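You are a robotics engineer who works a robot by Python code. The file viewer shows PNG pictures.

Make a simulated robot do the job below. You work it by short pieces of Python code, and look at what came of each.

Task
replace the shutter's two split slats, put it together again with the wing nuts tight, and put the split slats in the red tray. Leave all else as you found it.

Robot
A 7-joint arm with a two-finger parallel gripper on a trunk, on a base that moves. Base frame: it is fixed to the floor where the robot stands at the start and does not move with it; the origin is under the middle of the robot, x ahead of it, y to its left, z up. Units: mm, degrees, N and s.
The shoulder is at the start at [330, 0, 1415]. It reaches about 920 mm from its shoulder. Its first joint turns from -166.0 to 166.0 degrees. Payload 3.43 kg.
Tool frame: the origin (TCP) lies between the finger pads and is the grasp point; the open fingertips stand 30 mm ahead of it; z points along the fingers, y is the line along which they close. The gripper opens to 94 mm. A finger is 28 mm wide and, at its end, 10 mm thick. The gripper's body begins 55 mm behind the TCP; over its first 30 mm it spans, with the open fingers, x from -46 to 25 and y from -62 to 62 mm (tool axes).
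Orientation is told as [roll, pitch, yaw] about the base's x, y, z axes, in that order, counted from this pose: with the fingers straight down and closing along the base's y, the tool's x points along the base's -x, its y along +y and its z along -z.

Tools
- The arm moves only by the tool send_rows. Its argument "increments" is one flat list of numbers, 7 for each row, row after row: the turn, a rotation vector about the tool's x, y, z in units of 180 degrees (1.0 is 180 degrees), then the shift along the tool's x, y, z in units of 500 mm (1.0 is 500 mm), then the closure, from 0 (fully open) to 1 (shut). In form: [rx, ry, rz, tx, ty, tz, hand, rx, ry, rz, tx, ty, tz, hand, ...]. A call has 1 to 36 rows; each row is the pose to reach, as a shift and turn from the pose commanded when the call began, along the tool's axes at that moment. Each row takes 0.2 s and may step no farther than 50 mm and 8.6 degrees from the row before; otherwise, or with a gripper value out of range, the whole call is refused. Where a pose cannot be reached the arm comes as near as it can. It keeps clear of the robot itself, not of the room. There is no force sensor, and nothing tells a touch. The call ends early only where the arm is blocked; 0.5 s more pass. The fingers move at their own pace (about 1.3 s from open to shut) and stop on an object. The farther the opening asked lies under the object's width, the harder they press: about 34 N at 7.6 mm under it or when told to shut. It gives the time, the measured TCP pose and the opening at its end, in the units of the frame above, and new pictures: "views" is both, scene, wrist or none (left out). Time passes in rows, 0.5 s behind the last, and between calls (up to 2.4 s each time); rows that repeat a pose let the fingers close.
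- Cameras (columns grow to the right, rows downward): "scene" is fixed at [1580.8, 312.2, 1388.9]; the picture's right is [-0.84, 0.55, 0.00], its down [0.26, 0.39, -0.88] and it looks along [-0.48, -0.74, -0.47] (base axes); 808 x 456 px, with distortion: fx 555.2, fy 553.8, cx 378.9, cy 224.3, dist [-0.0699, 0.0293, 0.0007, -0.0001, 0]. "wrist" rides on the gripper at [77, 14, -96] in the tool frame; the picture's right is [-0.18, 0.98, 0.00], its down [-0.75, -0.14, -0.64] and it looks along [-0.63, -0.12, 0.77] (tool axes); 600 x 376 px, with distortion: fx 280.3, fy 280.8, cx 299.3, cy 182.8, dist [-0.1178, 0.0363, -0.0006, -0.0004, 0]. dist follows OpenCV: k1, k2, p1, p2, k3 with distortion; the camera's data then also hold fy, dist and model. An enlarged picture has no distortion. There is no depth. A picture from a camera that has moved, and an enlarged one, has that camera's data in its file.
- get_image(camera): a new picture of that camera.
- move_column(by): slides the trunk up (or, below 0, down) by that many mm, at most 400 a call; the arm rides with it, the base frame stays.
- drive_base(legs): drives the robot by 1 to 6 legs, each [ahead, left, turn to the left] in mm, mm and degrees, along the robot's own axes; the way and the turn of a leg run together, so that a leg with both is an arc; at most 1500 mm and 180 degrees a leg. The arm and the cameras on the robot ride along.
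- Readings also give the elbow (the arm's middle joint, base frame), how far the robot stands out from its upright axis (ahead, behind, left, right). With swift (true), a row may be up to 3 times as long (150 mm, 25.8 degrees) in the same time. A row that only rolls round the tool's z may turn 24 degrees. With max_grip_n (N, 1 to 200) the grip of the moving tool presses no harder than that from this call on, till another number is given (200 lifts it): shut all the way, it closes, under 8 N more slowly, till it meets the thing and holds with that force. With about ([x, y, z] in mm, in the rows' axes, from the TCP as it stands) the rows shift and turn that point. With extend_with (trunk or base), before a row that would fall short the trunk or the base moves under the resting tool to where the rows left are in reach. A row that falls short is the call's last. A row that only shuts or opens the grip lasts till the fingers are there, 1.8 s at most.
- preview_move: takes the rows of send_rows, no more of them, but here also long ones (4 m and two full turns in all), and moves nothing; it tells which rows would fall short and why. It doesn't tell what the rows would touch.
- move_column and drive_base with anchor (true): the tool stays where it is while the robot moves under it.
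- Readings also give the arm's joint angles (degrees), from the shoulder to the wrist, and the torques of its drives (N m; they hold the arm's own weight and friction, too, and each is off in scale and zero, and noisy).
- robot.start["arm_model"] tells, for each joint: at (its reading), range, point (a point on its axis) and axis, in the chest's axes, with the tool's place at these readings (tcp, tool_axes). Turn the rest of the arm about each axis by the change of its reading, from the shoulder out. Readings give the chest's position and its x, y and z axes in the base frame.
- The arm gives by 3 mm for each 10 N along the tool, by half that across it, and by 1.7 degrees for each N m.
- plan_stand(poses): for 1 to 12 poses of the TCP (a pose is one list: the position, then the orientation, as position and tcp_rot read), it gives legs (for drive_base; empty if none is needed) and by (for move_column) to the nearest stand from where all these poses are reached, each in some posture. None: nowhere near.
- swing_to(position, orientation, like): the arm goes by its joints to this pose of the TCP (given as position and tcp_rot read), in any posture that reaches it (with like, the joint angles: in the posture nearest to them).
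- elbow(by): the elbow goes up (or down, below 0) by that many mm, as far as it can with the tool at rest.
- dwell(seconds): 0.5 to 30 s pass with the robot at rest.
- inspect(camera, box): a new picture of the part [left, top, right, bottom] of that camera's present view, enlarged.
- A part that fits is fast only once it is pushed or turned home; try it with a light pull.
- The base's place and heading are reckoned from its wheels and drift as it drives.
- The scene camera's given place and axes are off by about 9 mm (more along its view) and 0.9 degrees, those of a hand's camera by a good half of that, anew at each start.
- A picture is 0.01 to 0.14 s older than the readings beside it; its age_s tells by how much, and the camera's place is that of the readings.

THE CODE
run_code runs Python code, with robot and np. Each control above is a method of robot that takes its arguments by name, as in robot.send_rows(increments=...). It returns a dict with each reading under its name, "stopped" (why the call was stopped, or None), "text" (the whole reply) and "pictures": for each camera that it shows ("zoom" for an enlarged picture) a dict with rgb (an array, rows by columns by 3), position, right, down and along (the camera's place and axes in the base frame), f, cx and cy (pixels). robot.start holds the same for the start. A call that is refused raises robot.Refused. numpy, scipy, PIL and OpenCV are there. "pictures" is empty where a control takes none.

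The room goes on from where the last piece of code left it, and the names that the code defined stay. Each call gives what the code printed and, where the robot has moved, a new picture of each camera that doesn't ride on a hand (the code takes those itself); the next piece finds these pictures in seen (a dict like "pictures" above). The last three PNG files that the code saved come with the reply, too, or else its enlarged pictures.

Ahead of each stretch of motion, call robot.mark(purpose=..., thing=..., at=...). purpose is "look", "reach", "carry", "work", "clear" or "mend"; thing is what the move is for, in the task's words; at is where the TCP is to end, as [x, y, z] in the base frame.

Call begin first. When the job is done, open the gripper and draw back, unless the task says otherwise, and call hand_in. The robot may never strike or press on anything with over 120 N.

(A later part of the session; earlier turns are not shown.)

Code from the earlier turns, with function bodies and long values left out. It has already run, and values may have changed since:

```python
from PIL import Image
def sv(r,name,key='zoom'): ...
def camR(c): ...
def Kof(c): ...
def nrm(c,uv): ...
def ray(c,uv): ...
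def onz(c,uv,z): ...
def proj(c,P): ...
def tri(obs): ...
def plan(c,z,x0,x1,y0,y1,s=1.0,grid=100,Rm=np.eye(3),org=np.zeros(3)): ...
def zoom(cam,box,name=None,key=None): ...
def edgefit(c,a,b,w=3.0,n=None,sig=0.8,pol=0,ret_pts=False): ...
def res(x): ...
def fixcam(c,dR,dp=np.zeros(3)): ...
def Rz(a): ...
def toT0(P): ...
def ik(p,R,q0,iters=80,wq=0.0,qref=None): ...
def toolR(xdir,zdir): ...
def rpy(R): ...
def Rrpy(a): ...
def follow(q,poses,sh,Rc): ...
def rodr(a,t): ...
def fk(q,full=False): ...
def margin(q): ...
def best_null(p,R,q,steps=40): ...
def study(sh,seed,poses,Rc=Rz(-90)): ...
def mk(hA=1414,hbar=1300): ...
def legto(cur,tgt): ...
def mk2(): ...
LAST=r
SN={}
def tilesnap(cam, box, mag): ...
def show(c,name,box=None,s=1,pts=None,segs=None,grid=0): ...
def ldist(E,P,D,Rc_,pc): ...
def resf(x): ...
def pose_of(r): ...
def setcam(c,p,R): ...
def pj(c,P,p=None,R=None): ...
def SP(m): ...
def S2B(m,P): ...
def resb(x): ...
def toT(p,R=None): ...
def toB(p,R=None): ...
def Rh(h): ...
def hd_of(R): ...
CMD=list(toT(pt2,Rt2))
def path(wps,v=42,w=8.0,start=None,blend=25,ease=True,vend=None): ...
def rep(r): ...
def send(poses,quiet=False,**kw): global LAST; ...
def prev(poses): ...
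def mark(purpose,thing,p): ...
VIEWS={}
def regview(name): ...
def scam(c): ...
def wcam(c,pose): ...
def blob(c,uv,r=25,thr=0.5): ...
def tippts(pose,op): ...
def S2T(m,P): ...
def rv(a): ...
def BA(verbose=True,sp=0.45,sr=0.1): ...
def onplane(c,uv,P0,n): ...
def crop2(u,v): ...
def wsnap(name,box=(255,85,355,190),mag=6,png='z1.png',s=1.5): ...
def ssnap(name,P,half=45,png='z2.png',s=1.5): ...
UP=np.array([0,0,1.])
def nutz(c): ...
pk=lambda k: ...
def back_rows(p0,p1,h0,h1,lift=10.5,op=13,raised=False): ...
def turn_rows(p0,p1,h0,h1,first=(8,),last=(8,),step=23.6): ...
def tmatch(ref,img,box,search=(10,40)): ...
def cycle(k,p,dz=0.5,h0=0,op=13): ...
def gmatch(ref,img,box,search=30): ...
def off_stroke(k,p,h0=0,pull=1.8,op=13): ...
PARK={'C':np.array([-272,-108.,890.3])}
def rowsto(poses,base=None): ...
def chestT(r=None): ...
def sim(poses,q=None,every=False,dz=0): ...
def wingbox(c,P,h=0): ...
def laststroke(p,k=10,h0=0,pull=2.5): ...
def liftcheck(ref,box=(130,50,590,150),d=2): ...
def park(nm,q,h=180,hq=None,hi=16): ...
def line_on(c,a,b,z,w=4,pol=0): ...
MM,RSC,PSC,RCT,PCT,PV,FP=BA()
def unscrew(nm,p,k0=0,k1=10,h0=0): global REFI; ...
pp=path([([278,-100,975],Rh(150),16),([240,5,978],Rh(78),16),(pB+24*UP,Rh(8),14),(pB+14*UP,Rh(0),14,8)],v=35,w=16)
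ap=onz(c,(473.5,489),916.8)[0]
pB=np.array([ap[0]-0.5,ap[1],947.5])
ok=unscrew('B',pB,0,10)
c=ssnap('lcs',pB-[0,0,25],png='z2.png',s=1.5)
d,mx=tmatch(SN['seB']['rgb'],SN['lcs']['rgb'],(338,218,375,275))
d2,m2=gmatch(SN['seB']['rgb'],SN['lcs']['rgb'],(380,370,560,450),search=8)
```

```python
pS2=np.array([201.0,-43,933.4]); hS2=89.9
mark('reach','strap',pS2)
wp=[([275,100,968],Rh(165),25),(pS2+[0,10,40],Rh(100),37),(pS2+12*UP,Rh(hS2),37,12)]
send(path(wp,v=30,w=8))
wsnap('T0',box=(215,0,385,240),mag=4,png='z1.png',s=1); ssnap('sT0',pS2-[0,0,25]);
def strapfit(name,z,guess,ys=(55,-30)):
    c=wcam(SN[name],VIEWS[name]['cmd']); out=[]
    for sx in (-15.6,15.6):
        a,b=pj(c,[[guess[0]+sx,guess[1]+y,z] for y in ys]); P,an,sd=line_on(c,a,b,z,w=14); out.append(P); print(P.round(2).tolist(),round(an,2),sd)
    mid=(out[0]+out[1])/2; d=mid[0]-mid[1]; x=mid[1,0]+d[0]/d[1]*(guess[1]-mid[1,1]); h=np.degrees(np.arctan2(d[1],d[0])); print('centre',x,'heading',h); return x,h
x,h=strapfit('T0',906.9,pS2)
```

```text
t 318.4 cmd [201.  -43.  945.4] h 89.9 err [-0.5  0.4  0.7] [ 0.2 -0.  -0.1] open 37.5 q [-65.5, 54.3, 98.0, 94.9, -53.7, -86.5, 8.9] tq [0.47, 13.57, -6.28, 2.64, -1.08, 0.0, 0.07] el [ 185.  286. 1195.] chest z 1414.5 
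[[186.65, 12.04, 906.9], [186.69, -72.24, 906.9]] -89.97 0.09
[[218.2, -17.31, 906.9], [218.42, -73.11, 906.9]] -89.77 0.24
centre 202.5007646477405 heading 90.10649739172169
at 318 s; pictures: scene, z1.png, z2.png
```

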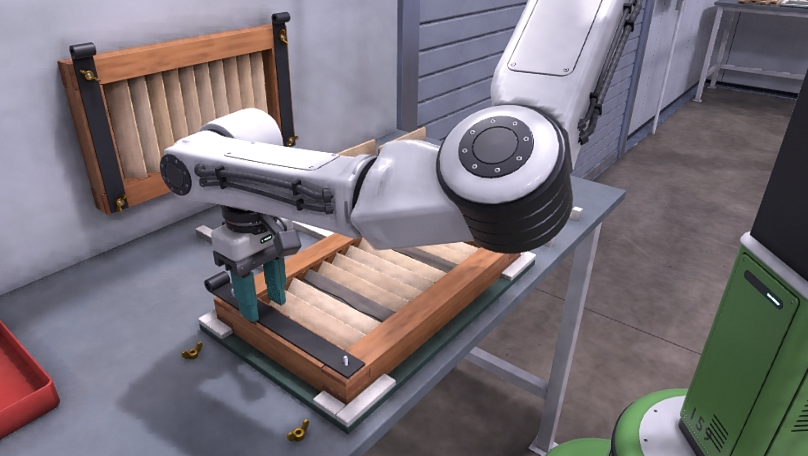

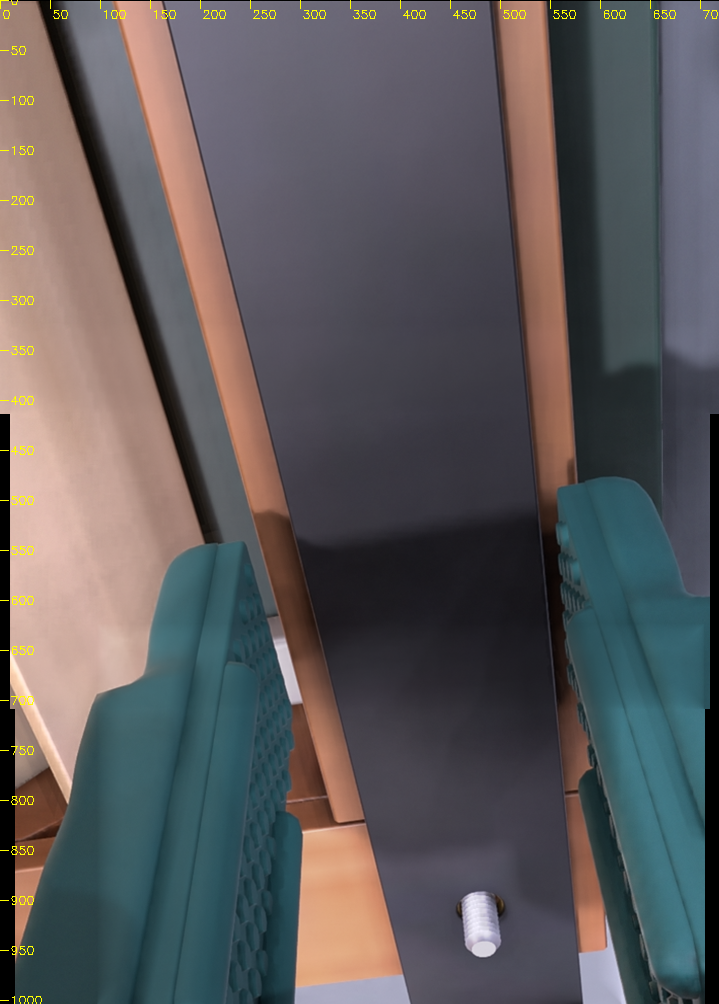

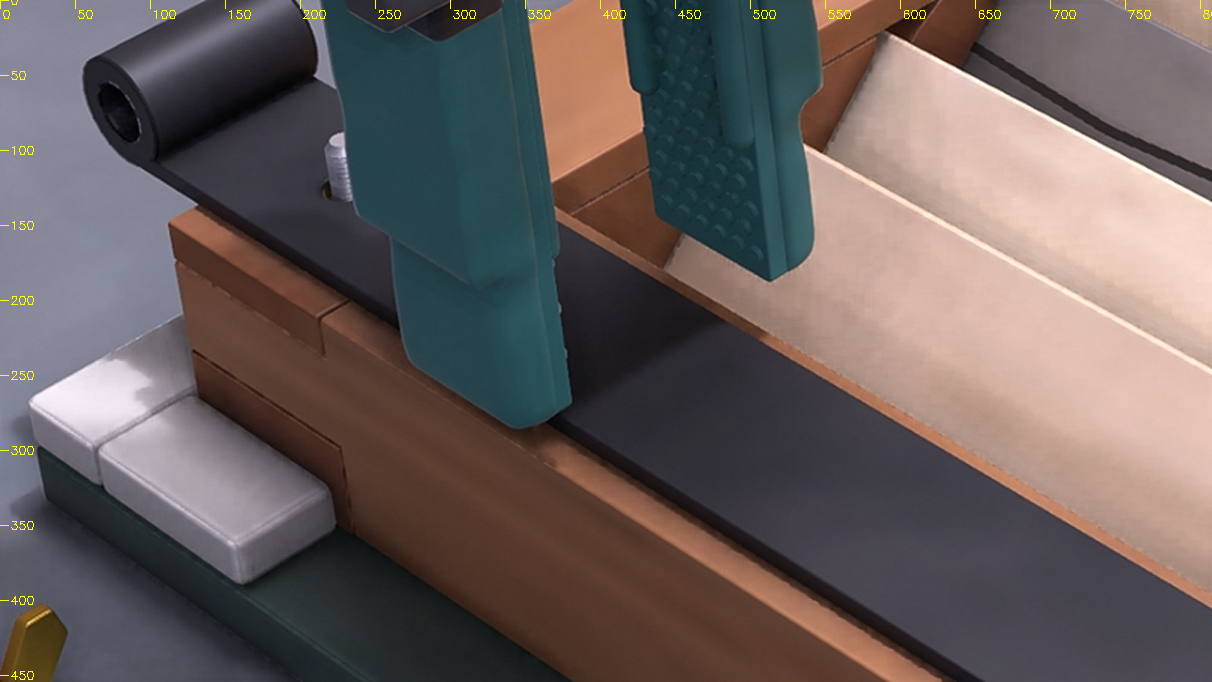

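```python
pS2=np.array([202.2,-43,933.3]); hS2=90.0
mark('reach','strap',pS2)
send([(pS2+6*UP,Rh(hS2),37),(pS2+1.5*UP,Rh(hS2),37),(pS2,Rh(hS2),37),(pS2,Rh(hS2),0)])
wsnap('T1',box=(215,0,385,240),mag=4,png=None); ssnap('sT1',pS2-[0,0,25],png='z1.png',s=1)
mark('carry','strap',pS2+22*UP)
send([(pS2+z*UP,Rh(hS2),0) for z in (1.5,4,8,13,18,22)])
wsnap('T2',box=(215,0,385,240),mag=4,png='z2.png',s=1); SN['sT2']=tilesnap('scene',[190,250,385,390],4); show(SN['sT2'],'z3.png',s=1.5)
```

```text
t 319.8 cmd [202.2 -43.  933.3] h 90.0 err [ 0.6 -0.4  1.5] [-0.   0.1  0. ] open 31.4 q [-65.5, 53.6, 98.4, 93.4, -53.0, -85.4, 9.7] tq [0.65, 12.71, -4.78, 1.16, -0.51, 0.06, 0.14] el [ 180.  287. 1191.] chest z 1414.6 
t 321.4 cmd [202.2 -43.  955.3] h 90.0 err [-0.5  0.   2.2] [-0.   0.1  0. ] open 31.4 q [-65.6, 55.4, 97.6, 96.0, -54.8, -87.2, 8.3] tq [0.64, 15.19, -7.65, 3.41, -1.17, -0.13, 0.11] el [ 190.  286. 1202.] chest z 1414.4
at 321 s; pictures: scene, z1.png, z2.png, z3.png
```

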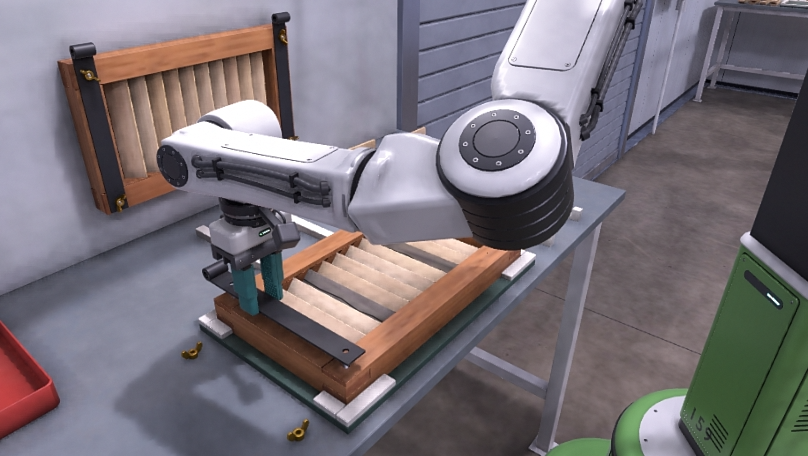

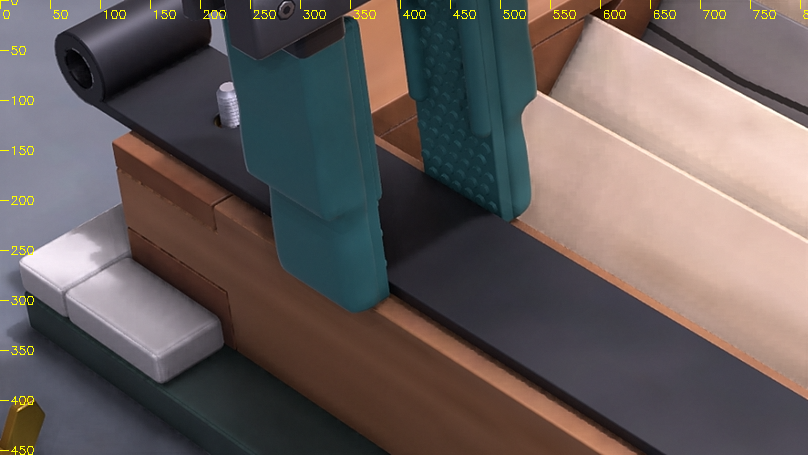

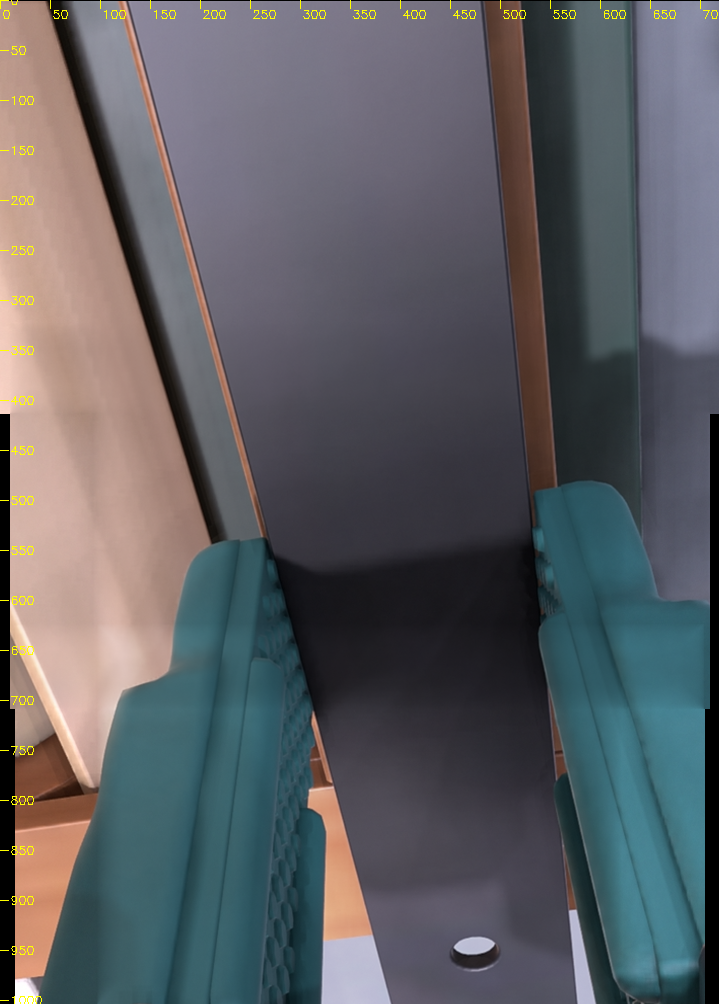

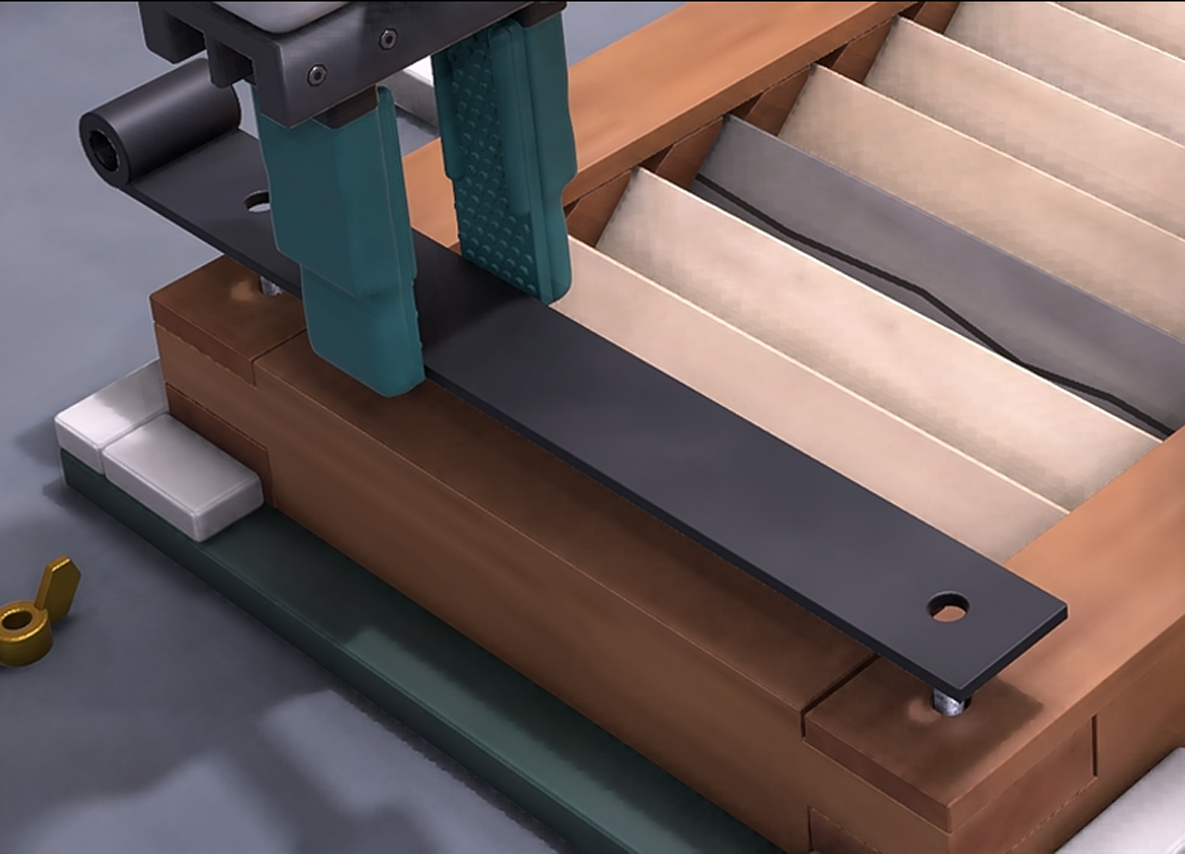

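```python
q=np.array([345,-43,879.0]); PARK['sAB']=q; p=CMD[0].copy()
pp=path([([p[0]+25,p[1],p[2]+3],Rh(hS2),0,20),([q[0],q[1],p[2]-12],Rh(hS2),0,26),(q+12*UP,Rh(hS2),0,22),(q,Rh(hS2),0,5)],blend=20)
mark('carry','strap',q); send(pp)
wsnap('T3',box=(215,0,385,240),mag=4,png=None); ssnap('sT3',q-[0,0,15],png='z3.png',s=1)
mark('clear','strap',q+32*UP)
send([(q,Rh(hS2),40),(q+10*UP,Rh(hS2),40),(q+32*UP,Rh(hS2),40)])
wsnap('T4',box=(215,0,385,240),mag=4,png=None)
pK1=np.array([3.7,-109.2,927.6]); hK1=-0.1
pp=path([([335,-45,975],Rh(85),44),([40,-102,980],Rh(8),48),(pK1+30*UP,Rh(hK1),48),(pK1+16*UP,Rh(hK1),48,8)],v=40,w=8)
mark('reach','cover strip',pK1); send(pp)
wsnap('K0',box=(150,0,450,250),mag=4,png='z1.png',s=1); ssnap('sK0',pK1-[0,0,20]);
```

```text
t 324.2 cmd [345. -43. 879.] h 90.0 err [-0.6 -0.6  1.1] [-0.   0.1  0. ] open 31.4 q [-54.7, 54.6, 88.4, 57.3, -58.4, -72.9, 35.0] tq [0.14, 20.27, -5.82, 2.95, -1.06, -0.17, 0.08] el [ 193.  229. 1203.] chest z 1414.3 
t 325.9 cmd [345. -43. 911.] h 90.0 err [-1.6  0.9  1.1] [0.1 0.  0. ] open 39.9 q [-56.9, 57.3, 89.7, 62.9, -60.0, -76.0, 32.2] tq [0.15, 19.49, -6.08, 1.67, -1.01, -0.1, 0.12] el [ 203.  242. 1216.] chest z 1414.6 
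t 329.3 cmd [   3.7 -109.2  943.6] h -0.1 err [-1.4 -0.4  1.5] [ 0.  -0.2  0.2] open 47.6 q [-40.3, 59.2, 108.5, 105.0, -55.1, -82.6, 59.7] tq [0.18, 12.86, -6.54, 2.52, -0.84, -0.05, 0.07] el [ 192.  154. 1216.] chest z 1414.9
at 329 s; pictures: scene, z3.png, z1.png, z2.png
```

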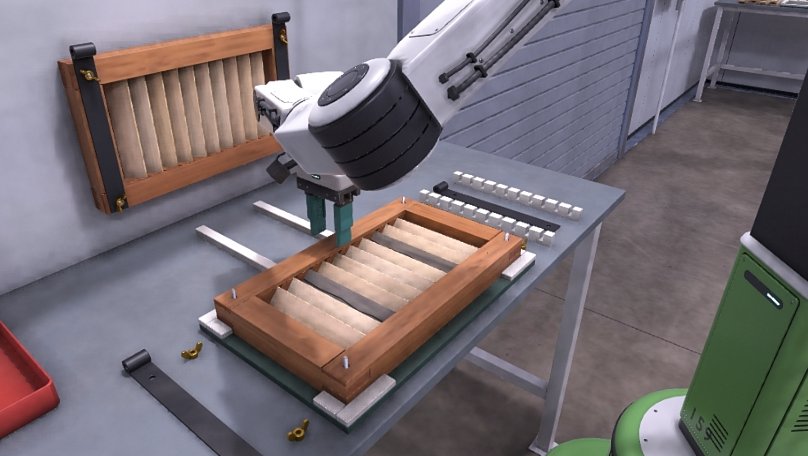

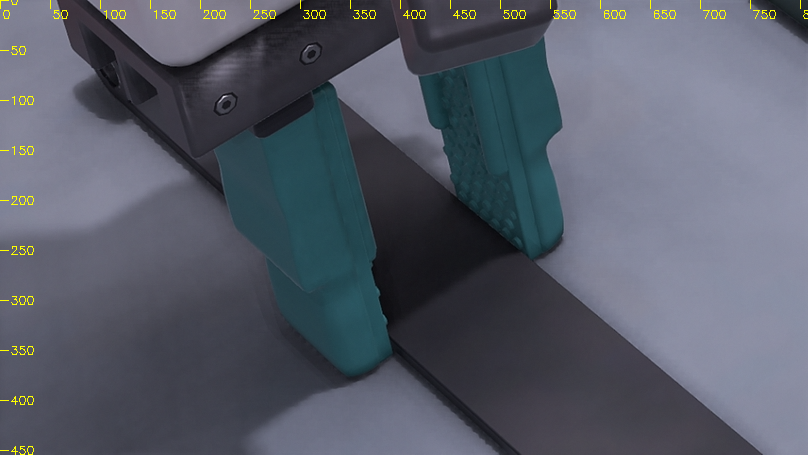

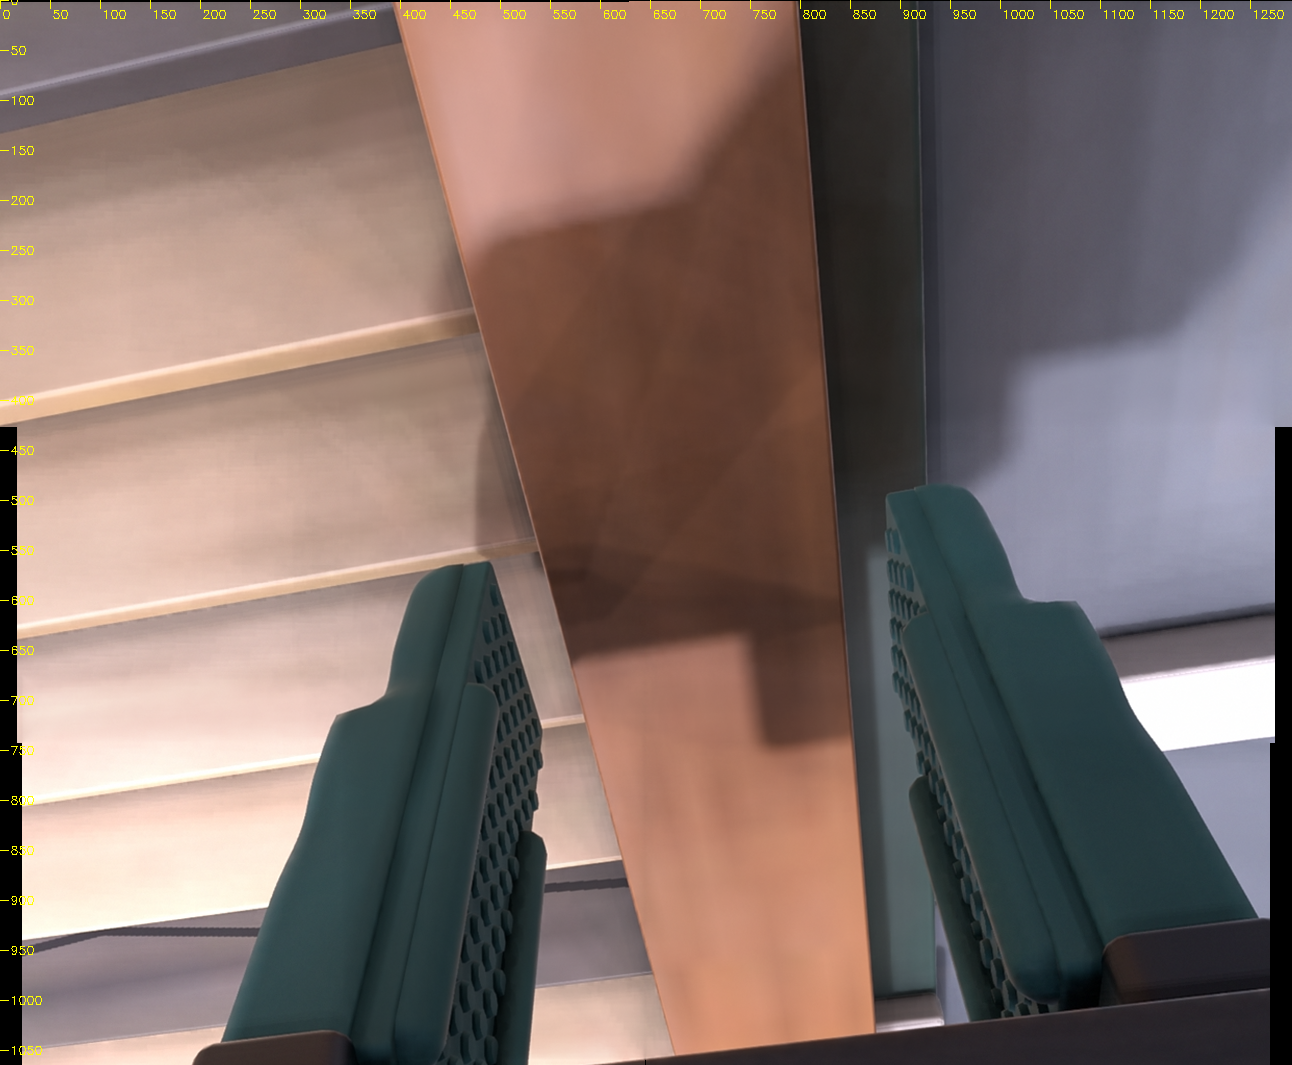

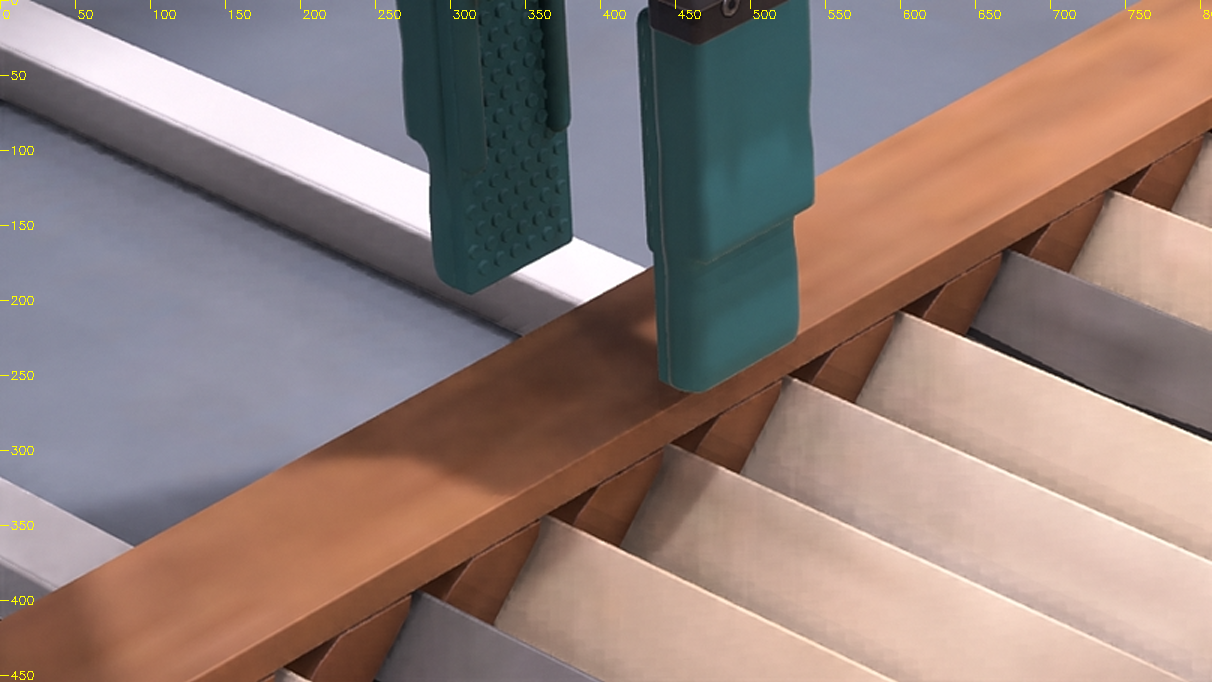

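```python
def capfit(name,z,guess,xs=(55,-70),hw=19.8,sgn=1):
    c=wcam(SN[name],VIEWS[name]['cmd']); out=[]
    for sy in (-hw,hw):
        a,b=pj(c,[[guess[0]+x*sgn,guess[1]+sy,z] for x in xs]); P,an,sd=line_on(c,a,b,z,w=12); out.append(P); print(P.round(2).tolist(),round(an,2),sd)
    ys=[P[0,1]+(P[1,1]-P[0,1])/(P[1,0]-P[0,0])*(guess[0]-P[0,0]) for P in out]; hs=[np.degrees(np.arctan((P[1,1]-P[0,1])/(P[1,0]-P[0,0]))) for P in out]
    print('centre',np.mean(ys),'width',ys[1]-ys[0],'heading',np.mean(hs)); return np.mean(ys),np.mean(hs)
y,h=capfit('K0',903.7,pK1)
s_=scam(SN['sK0']); print(pj(s_,tippts(VIEWS['K0']['cmd'],47.6)))
print('slat top corners',onplane(s_,[(360,344),(445,296),(525,252),(599,208),(670,168)],[0,-89.2,0],[0,1,0]))
```

```text
[[58.7, -128.97, 903.7], [-66.23, -128.03, 903.7]] 179.57 0.63
[[58.71, -89.62, 903.7], [-66.42, -88.81, 903.7]] 179.63 1.29
centre -108.9124468043172 width 39.2911690531062 heading -0.4023987382512395
[[433.68  258.299]
 [504.129 218.388]
 [311.126 202.857]
 [381.994 165.193]]
slat top corners [[ 43.375 -89.2   897.13 ]
 [ 10.408 -89.2   896.699]
 [-22.151 -89.2   895.894]
 [-53.747 -89.2   896.199]
 [-85.419 -89.2   895.761]]
at 329 s; pictures: none, as the robot has not moved
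```

```python
STUD={k:S2T(MM,SP(MM)[k])[0] for k in 'ABCD'}
def studsheet(png='z3.png',names='ABCD',z=None):
    tiles=[]; out={}
    for k in names:
        c=ssnap('st'+k,STUD[k],png=None); u=pj(c,STUD[k])[0]; x0,y0=int(u[0])-45,int(u[1])-35
        show(c,'tmp.png',box=(x0,y0,x0+90,y0+100),s=4,pts=[u],grid=20); tiles.append(np.array(Image.open('tmp.png'))); out[k]=c
    Image.fromarray(np.hstack(tiles)).save(png); import os; os.remove('tmp.png'); return out
cs=studsheet()
pK1=np.array([3.7,-109.0,927.7]); hK1=-0.25
mark('reach','cover strip',pK1)
send([(pK1+8*UP,Rh(hK1),48),(pK1+2*UP,Rh(hK1),47),(pK1,Rh(hK1),46),(pK1,Rh(hK1),0)])
wsnap('K1',box=(150,0,450,250),mag=4,png=None); ssnap('sK1',pK1-[0,0,20],png='z1.png',s=1.5)
```

```text
t 330.8 cmd [   3.7 -109.   927.7] h -0.2 err [ 0.2 -0.1  1.4] [ 0.2 -0.1  0.1] open 38.9 q [-40.4, 58.2, 109.6, 102.8, -54.2, -80.9, 61.0] tq [0.88, 12.71, -5.86, 2.46, -1.04, -0.08, 0.02] el [ 191.  155. 1210.] chest z 1414.9
at 331 s; pictures: scene, z3.png, z1.png
```

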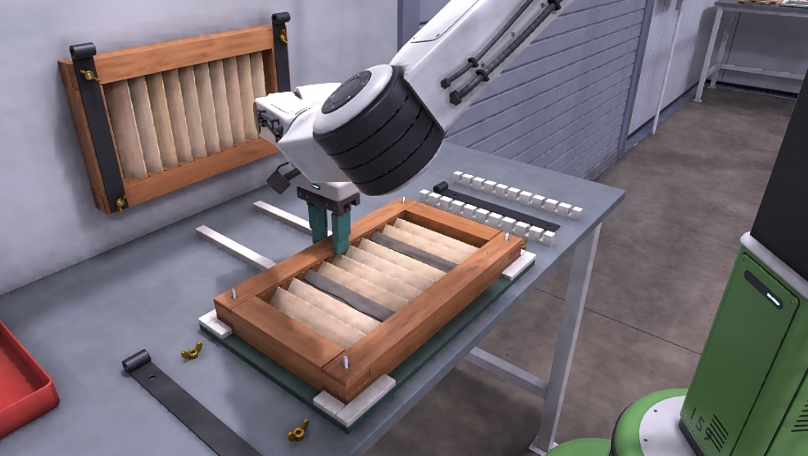

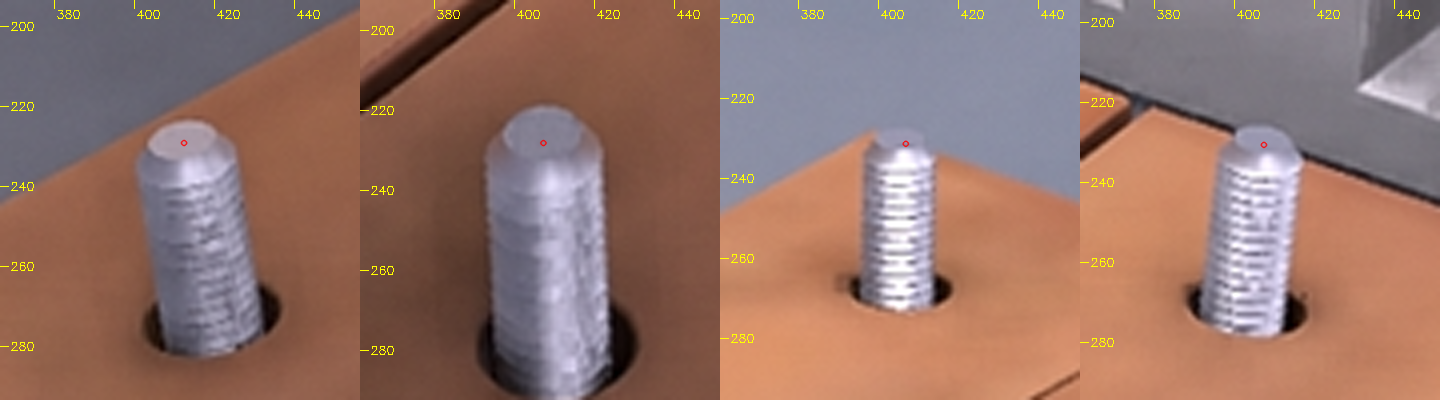

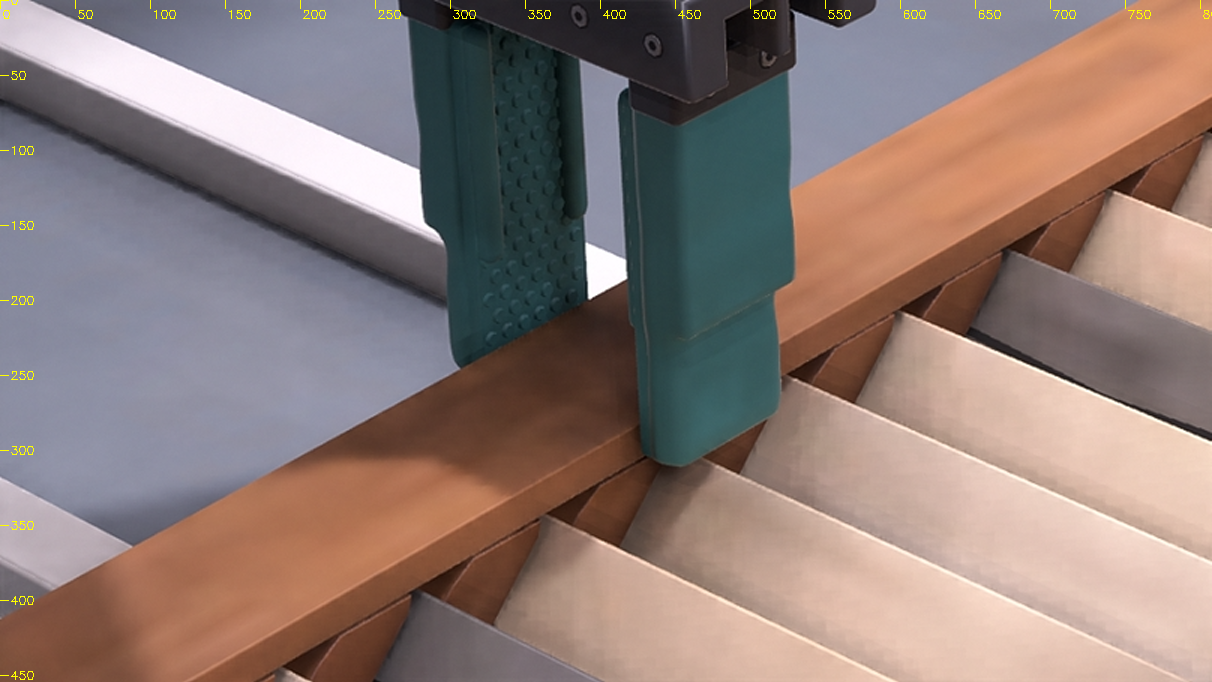

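```python
mark('carry','cover strip',pK1+28*UP)
send([(pK1+z*UP,Rh(hK1),0) for z in (1.5,3,4)])
SN['sK2']=tilesnap('scene',[200,180,430,330],4); show(SN['sK2'],'z1.png',s=1.5)
```

```text
t 331.7 cmd [   3.7 -109.   931.7] h -0.2 err [-1.1 -0.9 -0.2] [ 0.2 -0.1  0.1] open 38.9 q [-40.4, 58.3, 109.4, 103.4, -54.3, -81.2, 60.7] tq [0.02, 13.57, -6.71, 2.86, -1.08, -0.19, 0.07] el [ 190.  155. 1209.] chest z 1414.9
at 332 s; pictures: scene, z1.png
```

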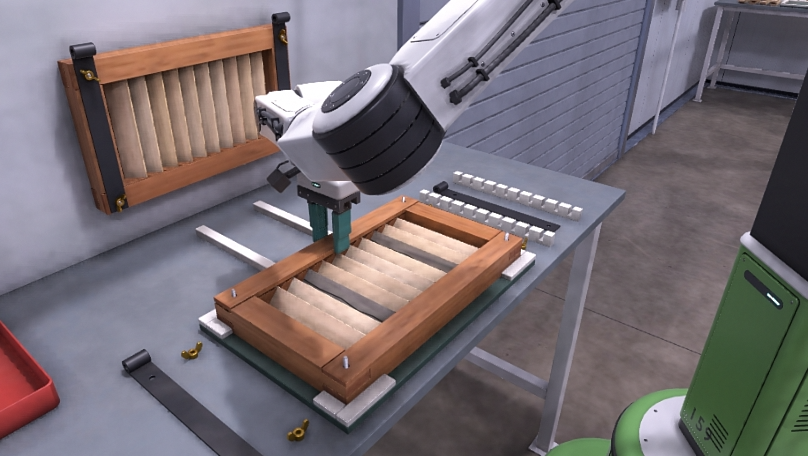

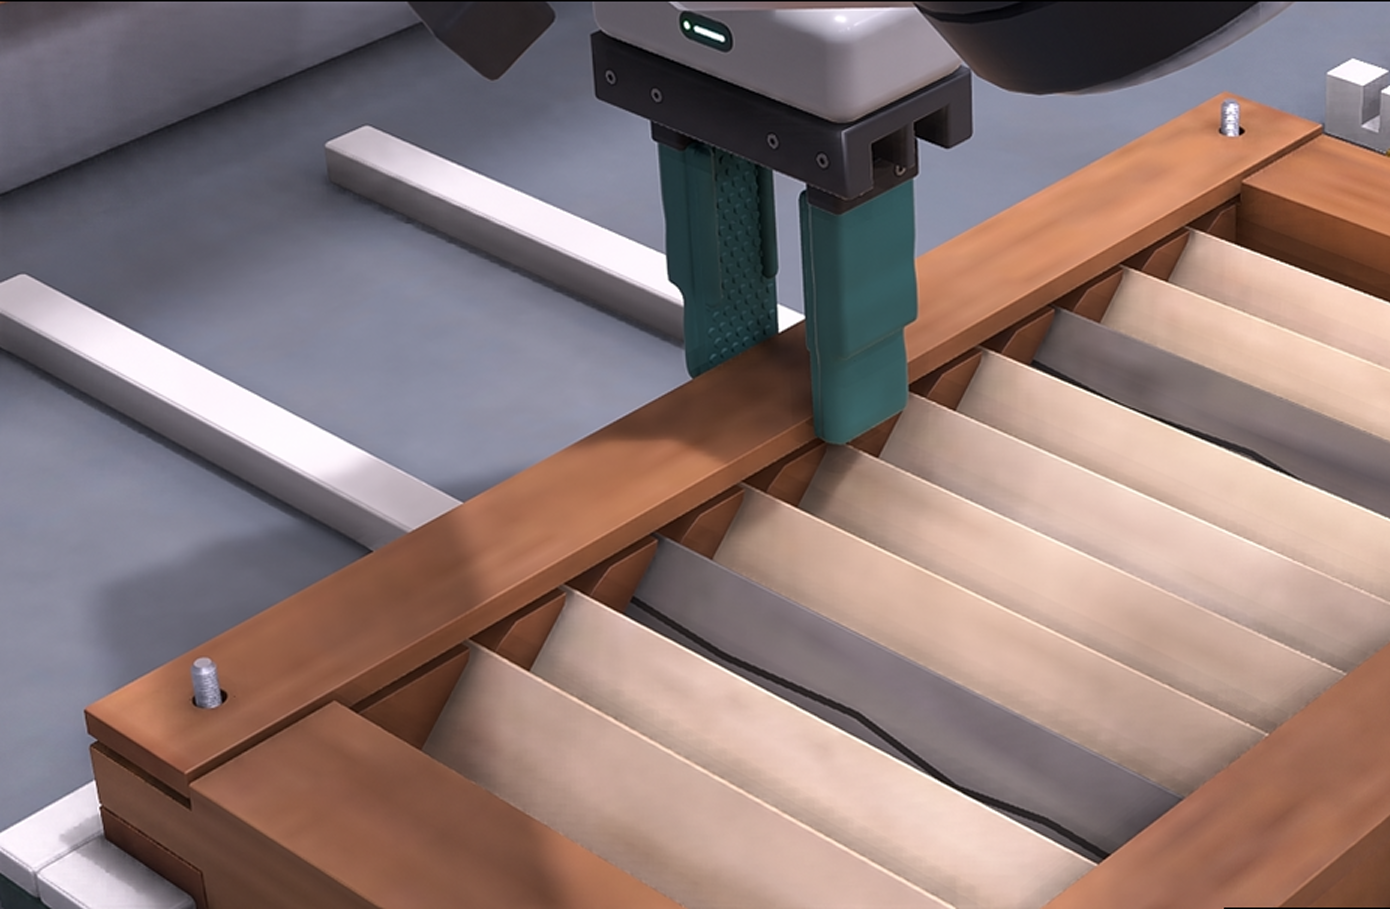

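```python
send([(pK1+z*UP,Rh(hK1),0) for z in (7,12,18,24,28)])
SN['sK3']=tilesnap('scene',[200,170,430,320],5); show(SN['sK3'],'z1.png',s=1); wsnap('K3',box=(150,0,450,250),mag=4,png=None)
q=np.array([3.7,-275,894.0]); PARK['kAC']=q; p=CMD[0].copy()
pp=path([([p[0],p[1]-30,p[2]+3],Rh(hK1),0,20),([q[0],q[1],p[2]-15],Rh(hK1),0,28),(q+12*UP,Rh(hK1),0,22),(q,Rh(hK1),0,5)],blend=20)
mark('carry','cover strip',q); send(pp)
wsnap('K4',box=(150,0,450,250),mag=4,png='z2.png',s=0.8)
```

```text
t 333.0 cmd [   3.7 -109.   955.7] h -0.2 err [-0.  -0.1  1.7] [ 0.2 -0.   0.1] open 38.9 q [-40.5, 60.0, 107.5, 106.1, -56.2, -83.7, 59.8] tq [0.73, 14.26, -7.02, 2.8, -1.07, -0.13, -0.01] el [ 197.  152. 1221.] chest z 1414.9 
t 335.5 cmd [   3.7 -275.   894. ] h -0.2 err [-0.8 -1.4  3.4] [ 0.2 -0.   0.1] open 38.9 q [-11.5, 56.5, 92.0, 63.5, -60.0, -74.4, 75.3] tq [-0.3, 16.73, -5.07, 0.55, -0.53, 0.28, 0.12] el [ 113.   17. 1210.] chest z 1414.9
at 336 s; pictures: scene, z1.png, z2.png
```

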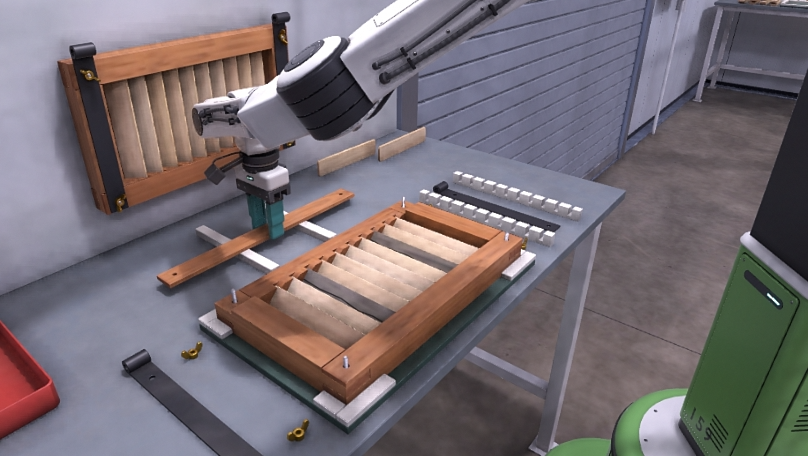

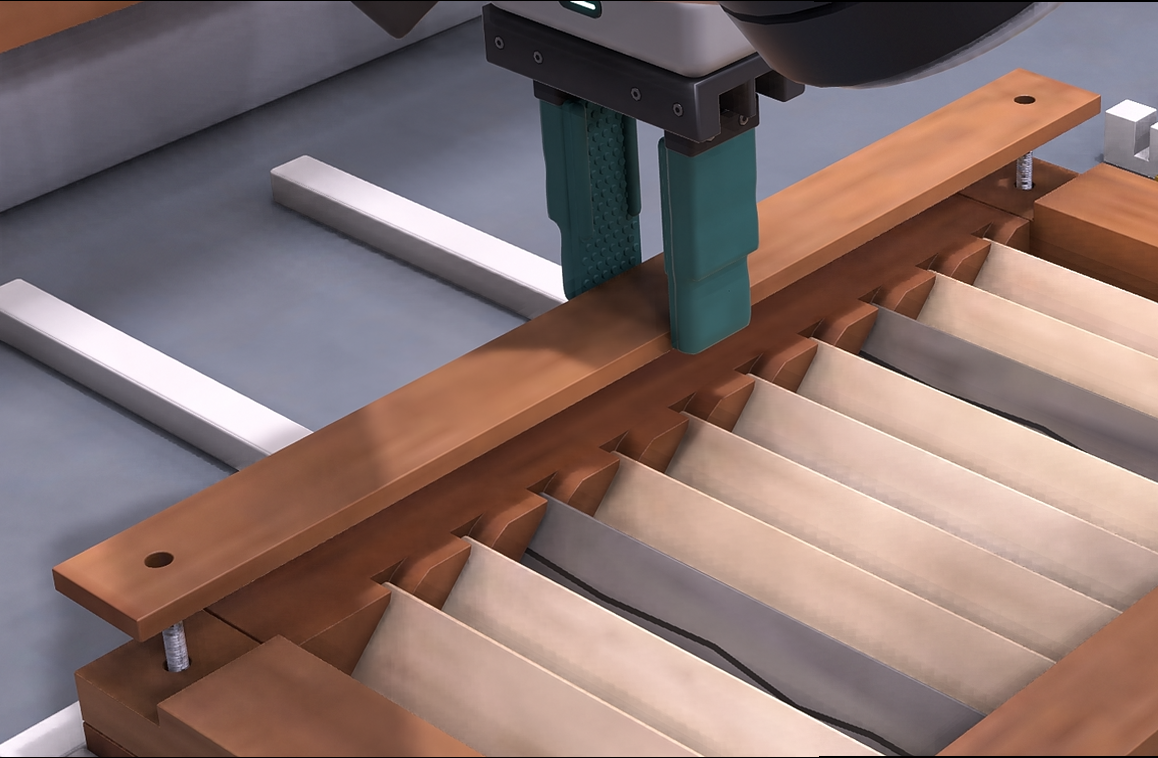

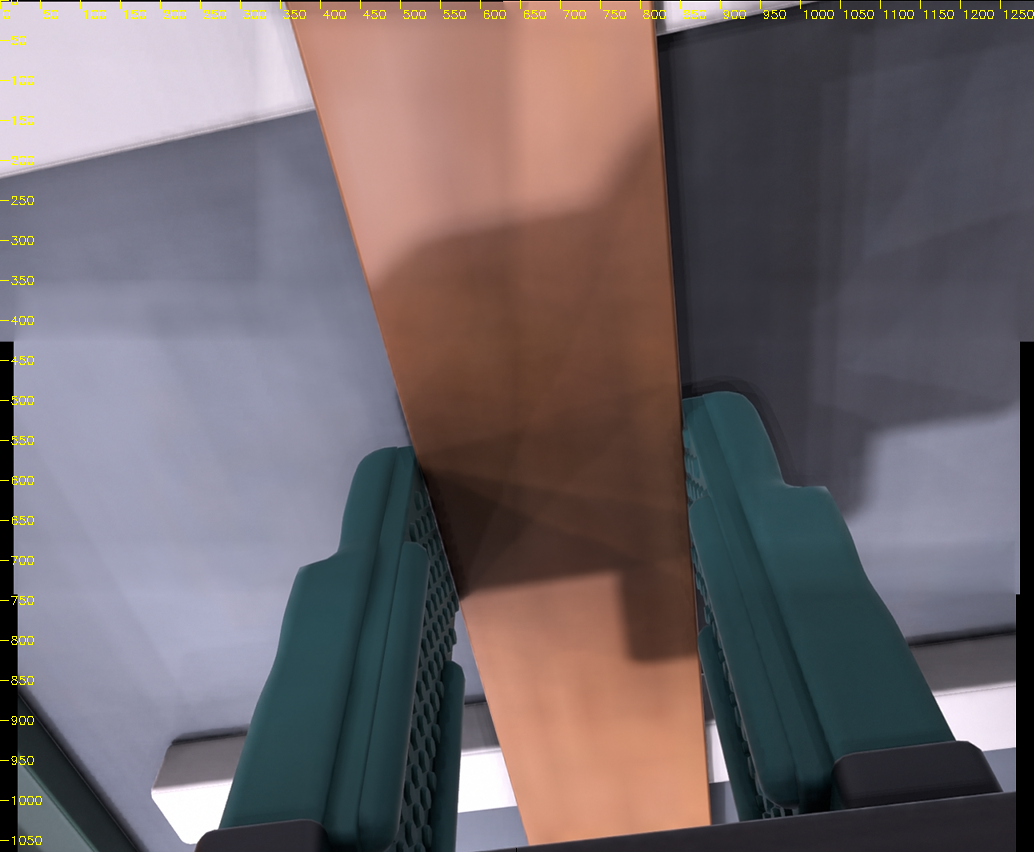

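```python
q=PARK['kAC']
mark('clear','cover strip',q+30*UP)
send([(q+0.7*UP,Rh(hK1),0),(q+0.7*UP,Rh(hK1),48),(q+10*UP,Rh(hK1),48),(q+30*UP,Rh(hK1),48)])
wsnap('K5',box=(150,0,450,250),mag=4,png=None); capfit('K5',870.4,q)
pK2=np.array([3.9,110.6,927.7]); hK2=-0.15
pp=path([([4,-255,965],Rh(hK2),48),([4,85,972],Rh(hK2),48),(pK2+30*UP,Rh(hK2),48,25),(pK2+16*UP,Rh(hK2),48,8)],v=42,w=8)
prev(pp); print(sim(pp)[-1])
mark('reach','cover strip',pK2); send(pp)
wsnap('L0',box=(150,0,450,250),mag=4,png='z1.png',s=1); ssnap('sL0',pK2-[0,0,20]); y,h=capfit('L0',903.7,pK2)
```

```text
t 337.2 cmd [   3.7 -275.   924. ] h -0.2 err [-0.1  0.2  1.7] [ 0.2 -0.1  0.1] open 48.2 q [-13.1, 59.2, 92.6, 68.2, -61.7, -76.9, 72.9] tq [0.77, 18.39, -6.43, 1.44, -1.0, -0.2, 0.14] el [ 125.   20. 1222.] chest z 1414.2 
[[58.56, -296.0, 870.4], [-27.49, -295.68, 870.4]] 179.79 0.13
[[58.12, -256.03, 870.4], [-66.25, -255.49, 870.4]] 179.75 0.23
centre -275.79536493455043 width 40.004285785722885 heading -0.231898744414462
14 rows: every row is in reach
(array([-72.862,  69.752, 135.789, 132.863, -42.621, -75.09 ,  56.884]), True, array([ 207.139,  349.062, 1261.231]))
t 340.4 cmd [  3.9 110.6 943.7] h -0.1 err [-0.4 -0.5  0.2] [ 0.2 -0.  -0. ] open 48.2 q [-71.8, 70.3, 136.1, 132.7, -42.7, -74.5, 55.8] tq [0.43, 11.3, -3.83, 3.29, -0.98, 0.02, 0.07] el [ 212.  343. 1266.] chest z 1414.4 
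[[58.97, 91.36, 903.7], [-66.05, 91.49, 903.7]] 179.94 1.98
[[58.87, 131.02, 903.7], [-63.91, 131.08, 903.7]] 179.97 0.12
centre 111.23244397033748 width 39.6315112926861 heading -0.042356587828929454
at 340 s; pictures: scene, z1.png, z2.png
```

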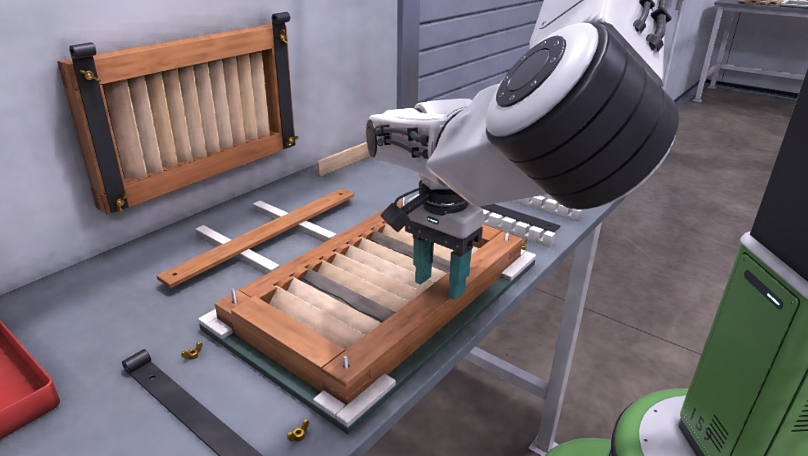

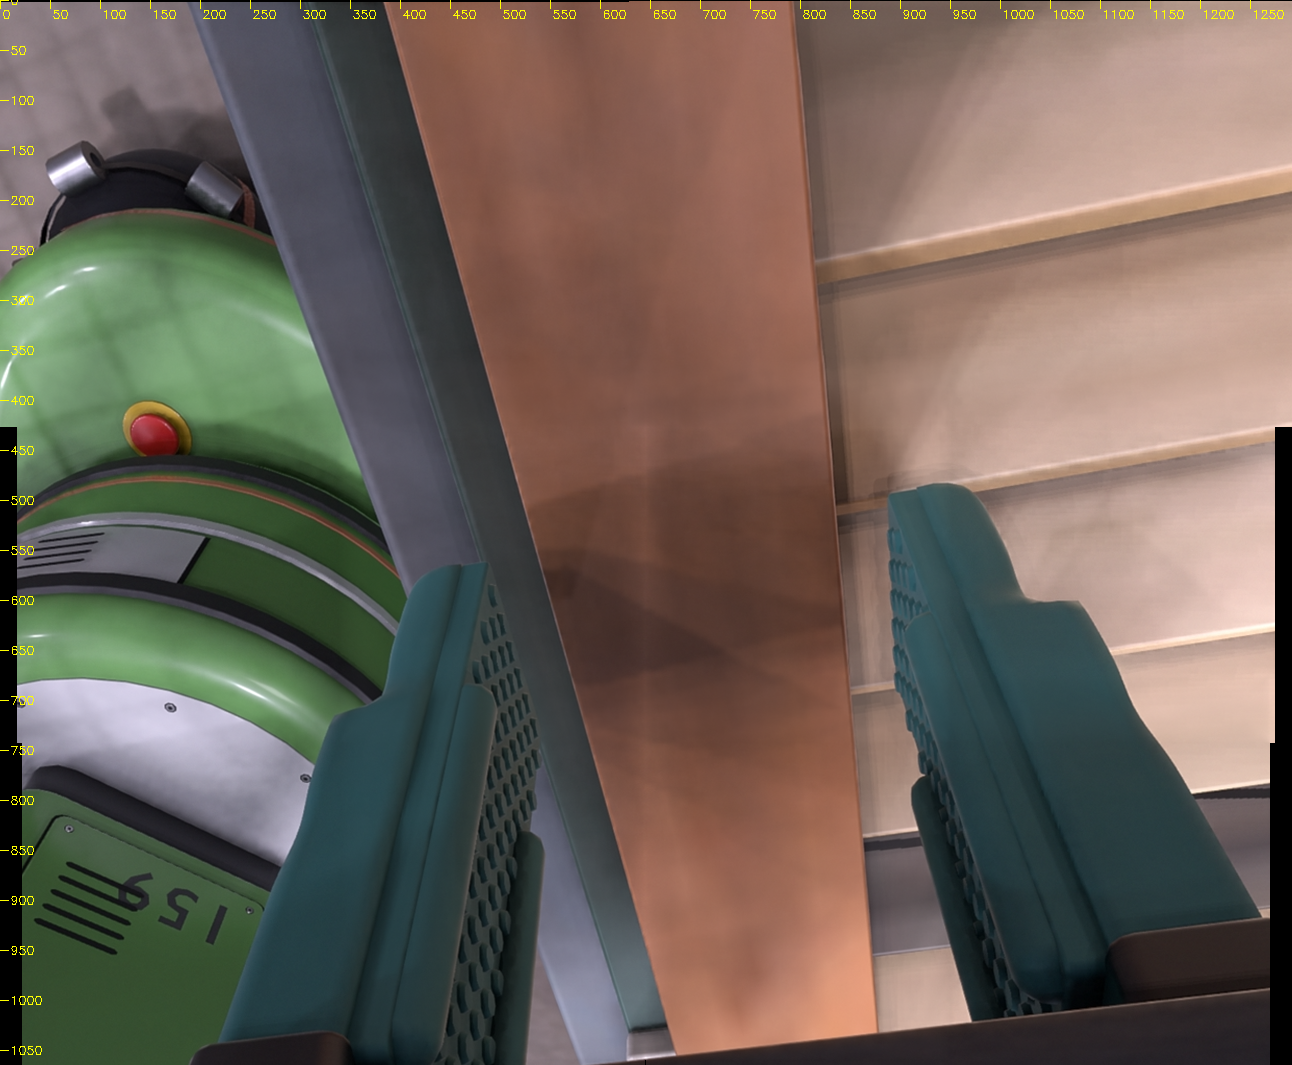

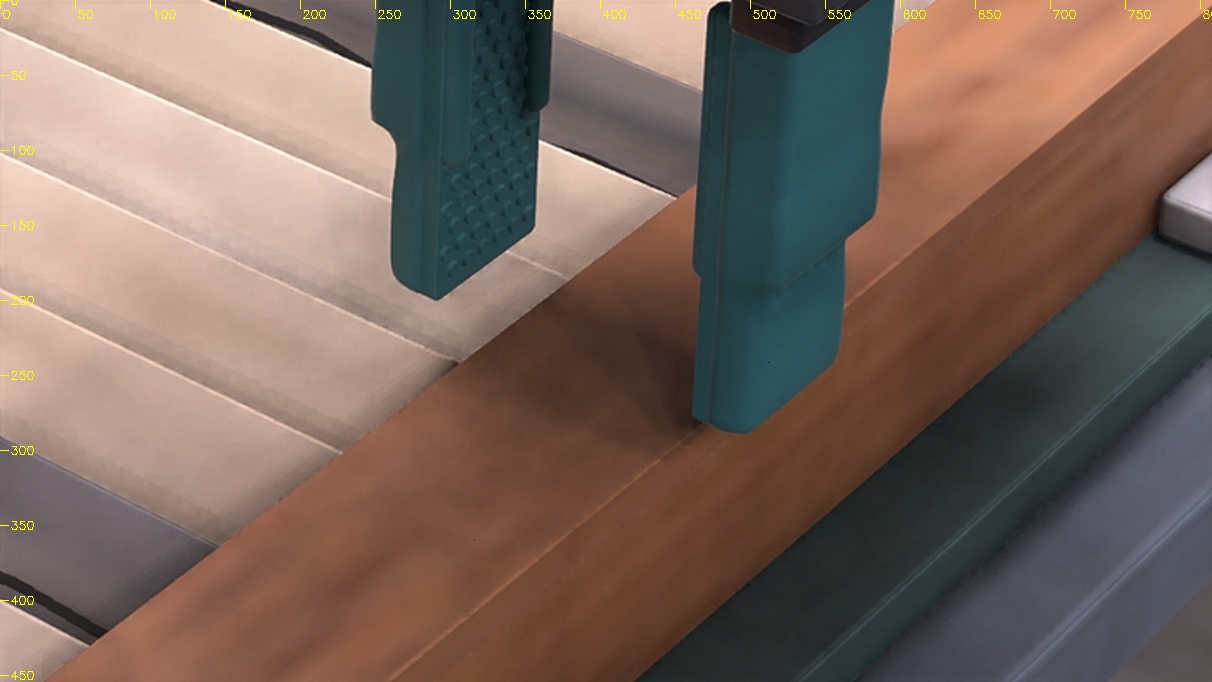

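```python
pK2=np.array([3.9,111.1,927.7]); hK2=-0.08
mark('reach','cover strip',pK2)
send([(pK2+8*UP,Rh(hK2),48),(pK2+2*UP,Rh(hK2),47),(pK2,Rh(hK2),46),(pK2,Rh(hK2),0)])
assert 37<LAST['opening']<41
mark('carry','cover strip',pK2+28*UP)
send([(pK2+z*UP,Rh(hK2),0) for z in (1.5,4,8,13,19,24,28)])
SN['sL3']=tilesnap('scene',[310,200,540,400],5); show(SN['sL3'],'z1.png',s=1); wsnap('L3',box=(150,0,450,250),mag=4,png=None);
```

```text
t 341.9 cmd [  3.9 111.1 927.7] h -0.1 err [-1.  -1.2  2.5] [ 0.1  0.1 -0.1] open 38.9 q [-72.2, 68.8, 137.4, 130.4, -41.3, -73.3, 56.8] tq [0.6, 10.74, -3.64, 3.21, -0.97, -0.06, 0.03] el [ 207.  343. 1256.] chest z 1415.7 
t 343.6 cmd [  3.9 111.1 955.7] h -0.1 err [ 0.8 -0.6  2.8] [ 0.   0.1 -0.1] open 38.9 q [-72.0, 71.1, 134.9, 134.4, -44.0, -75.6, 55.7] tq [0.69, 11.52, -3.99, 3.82, -1.01, -0.13, -0.05] el [ 214.  346. 1273.] chest z 1415.7
at 344 s; pictures: scene, z1.png
```

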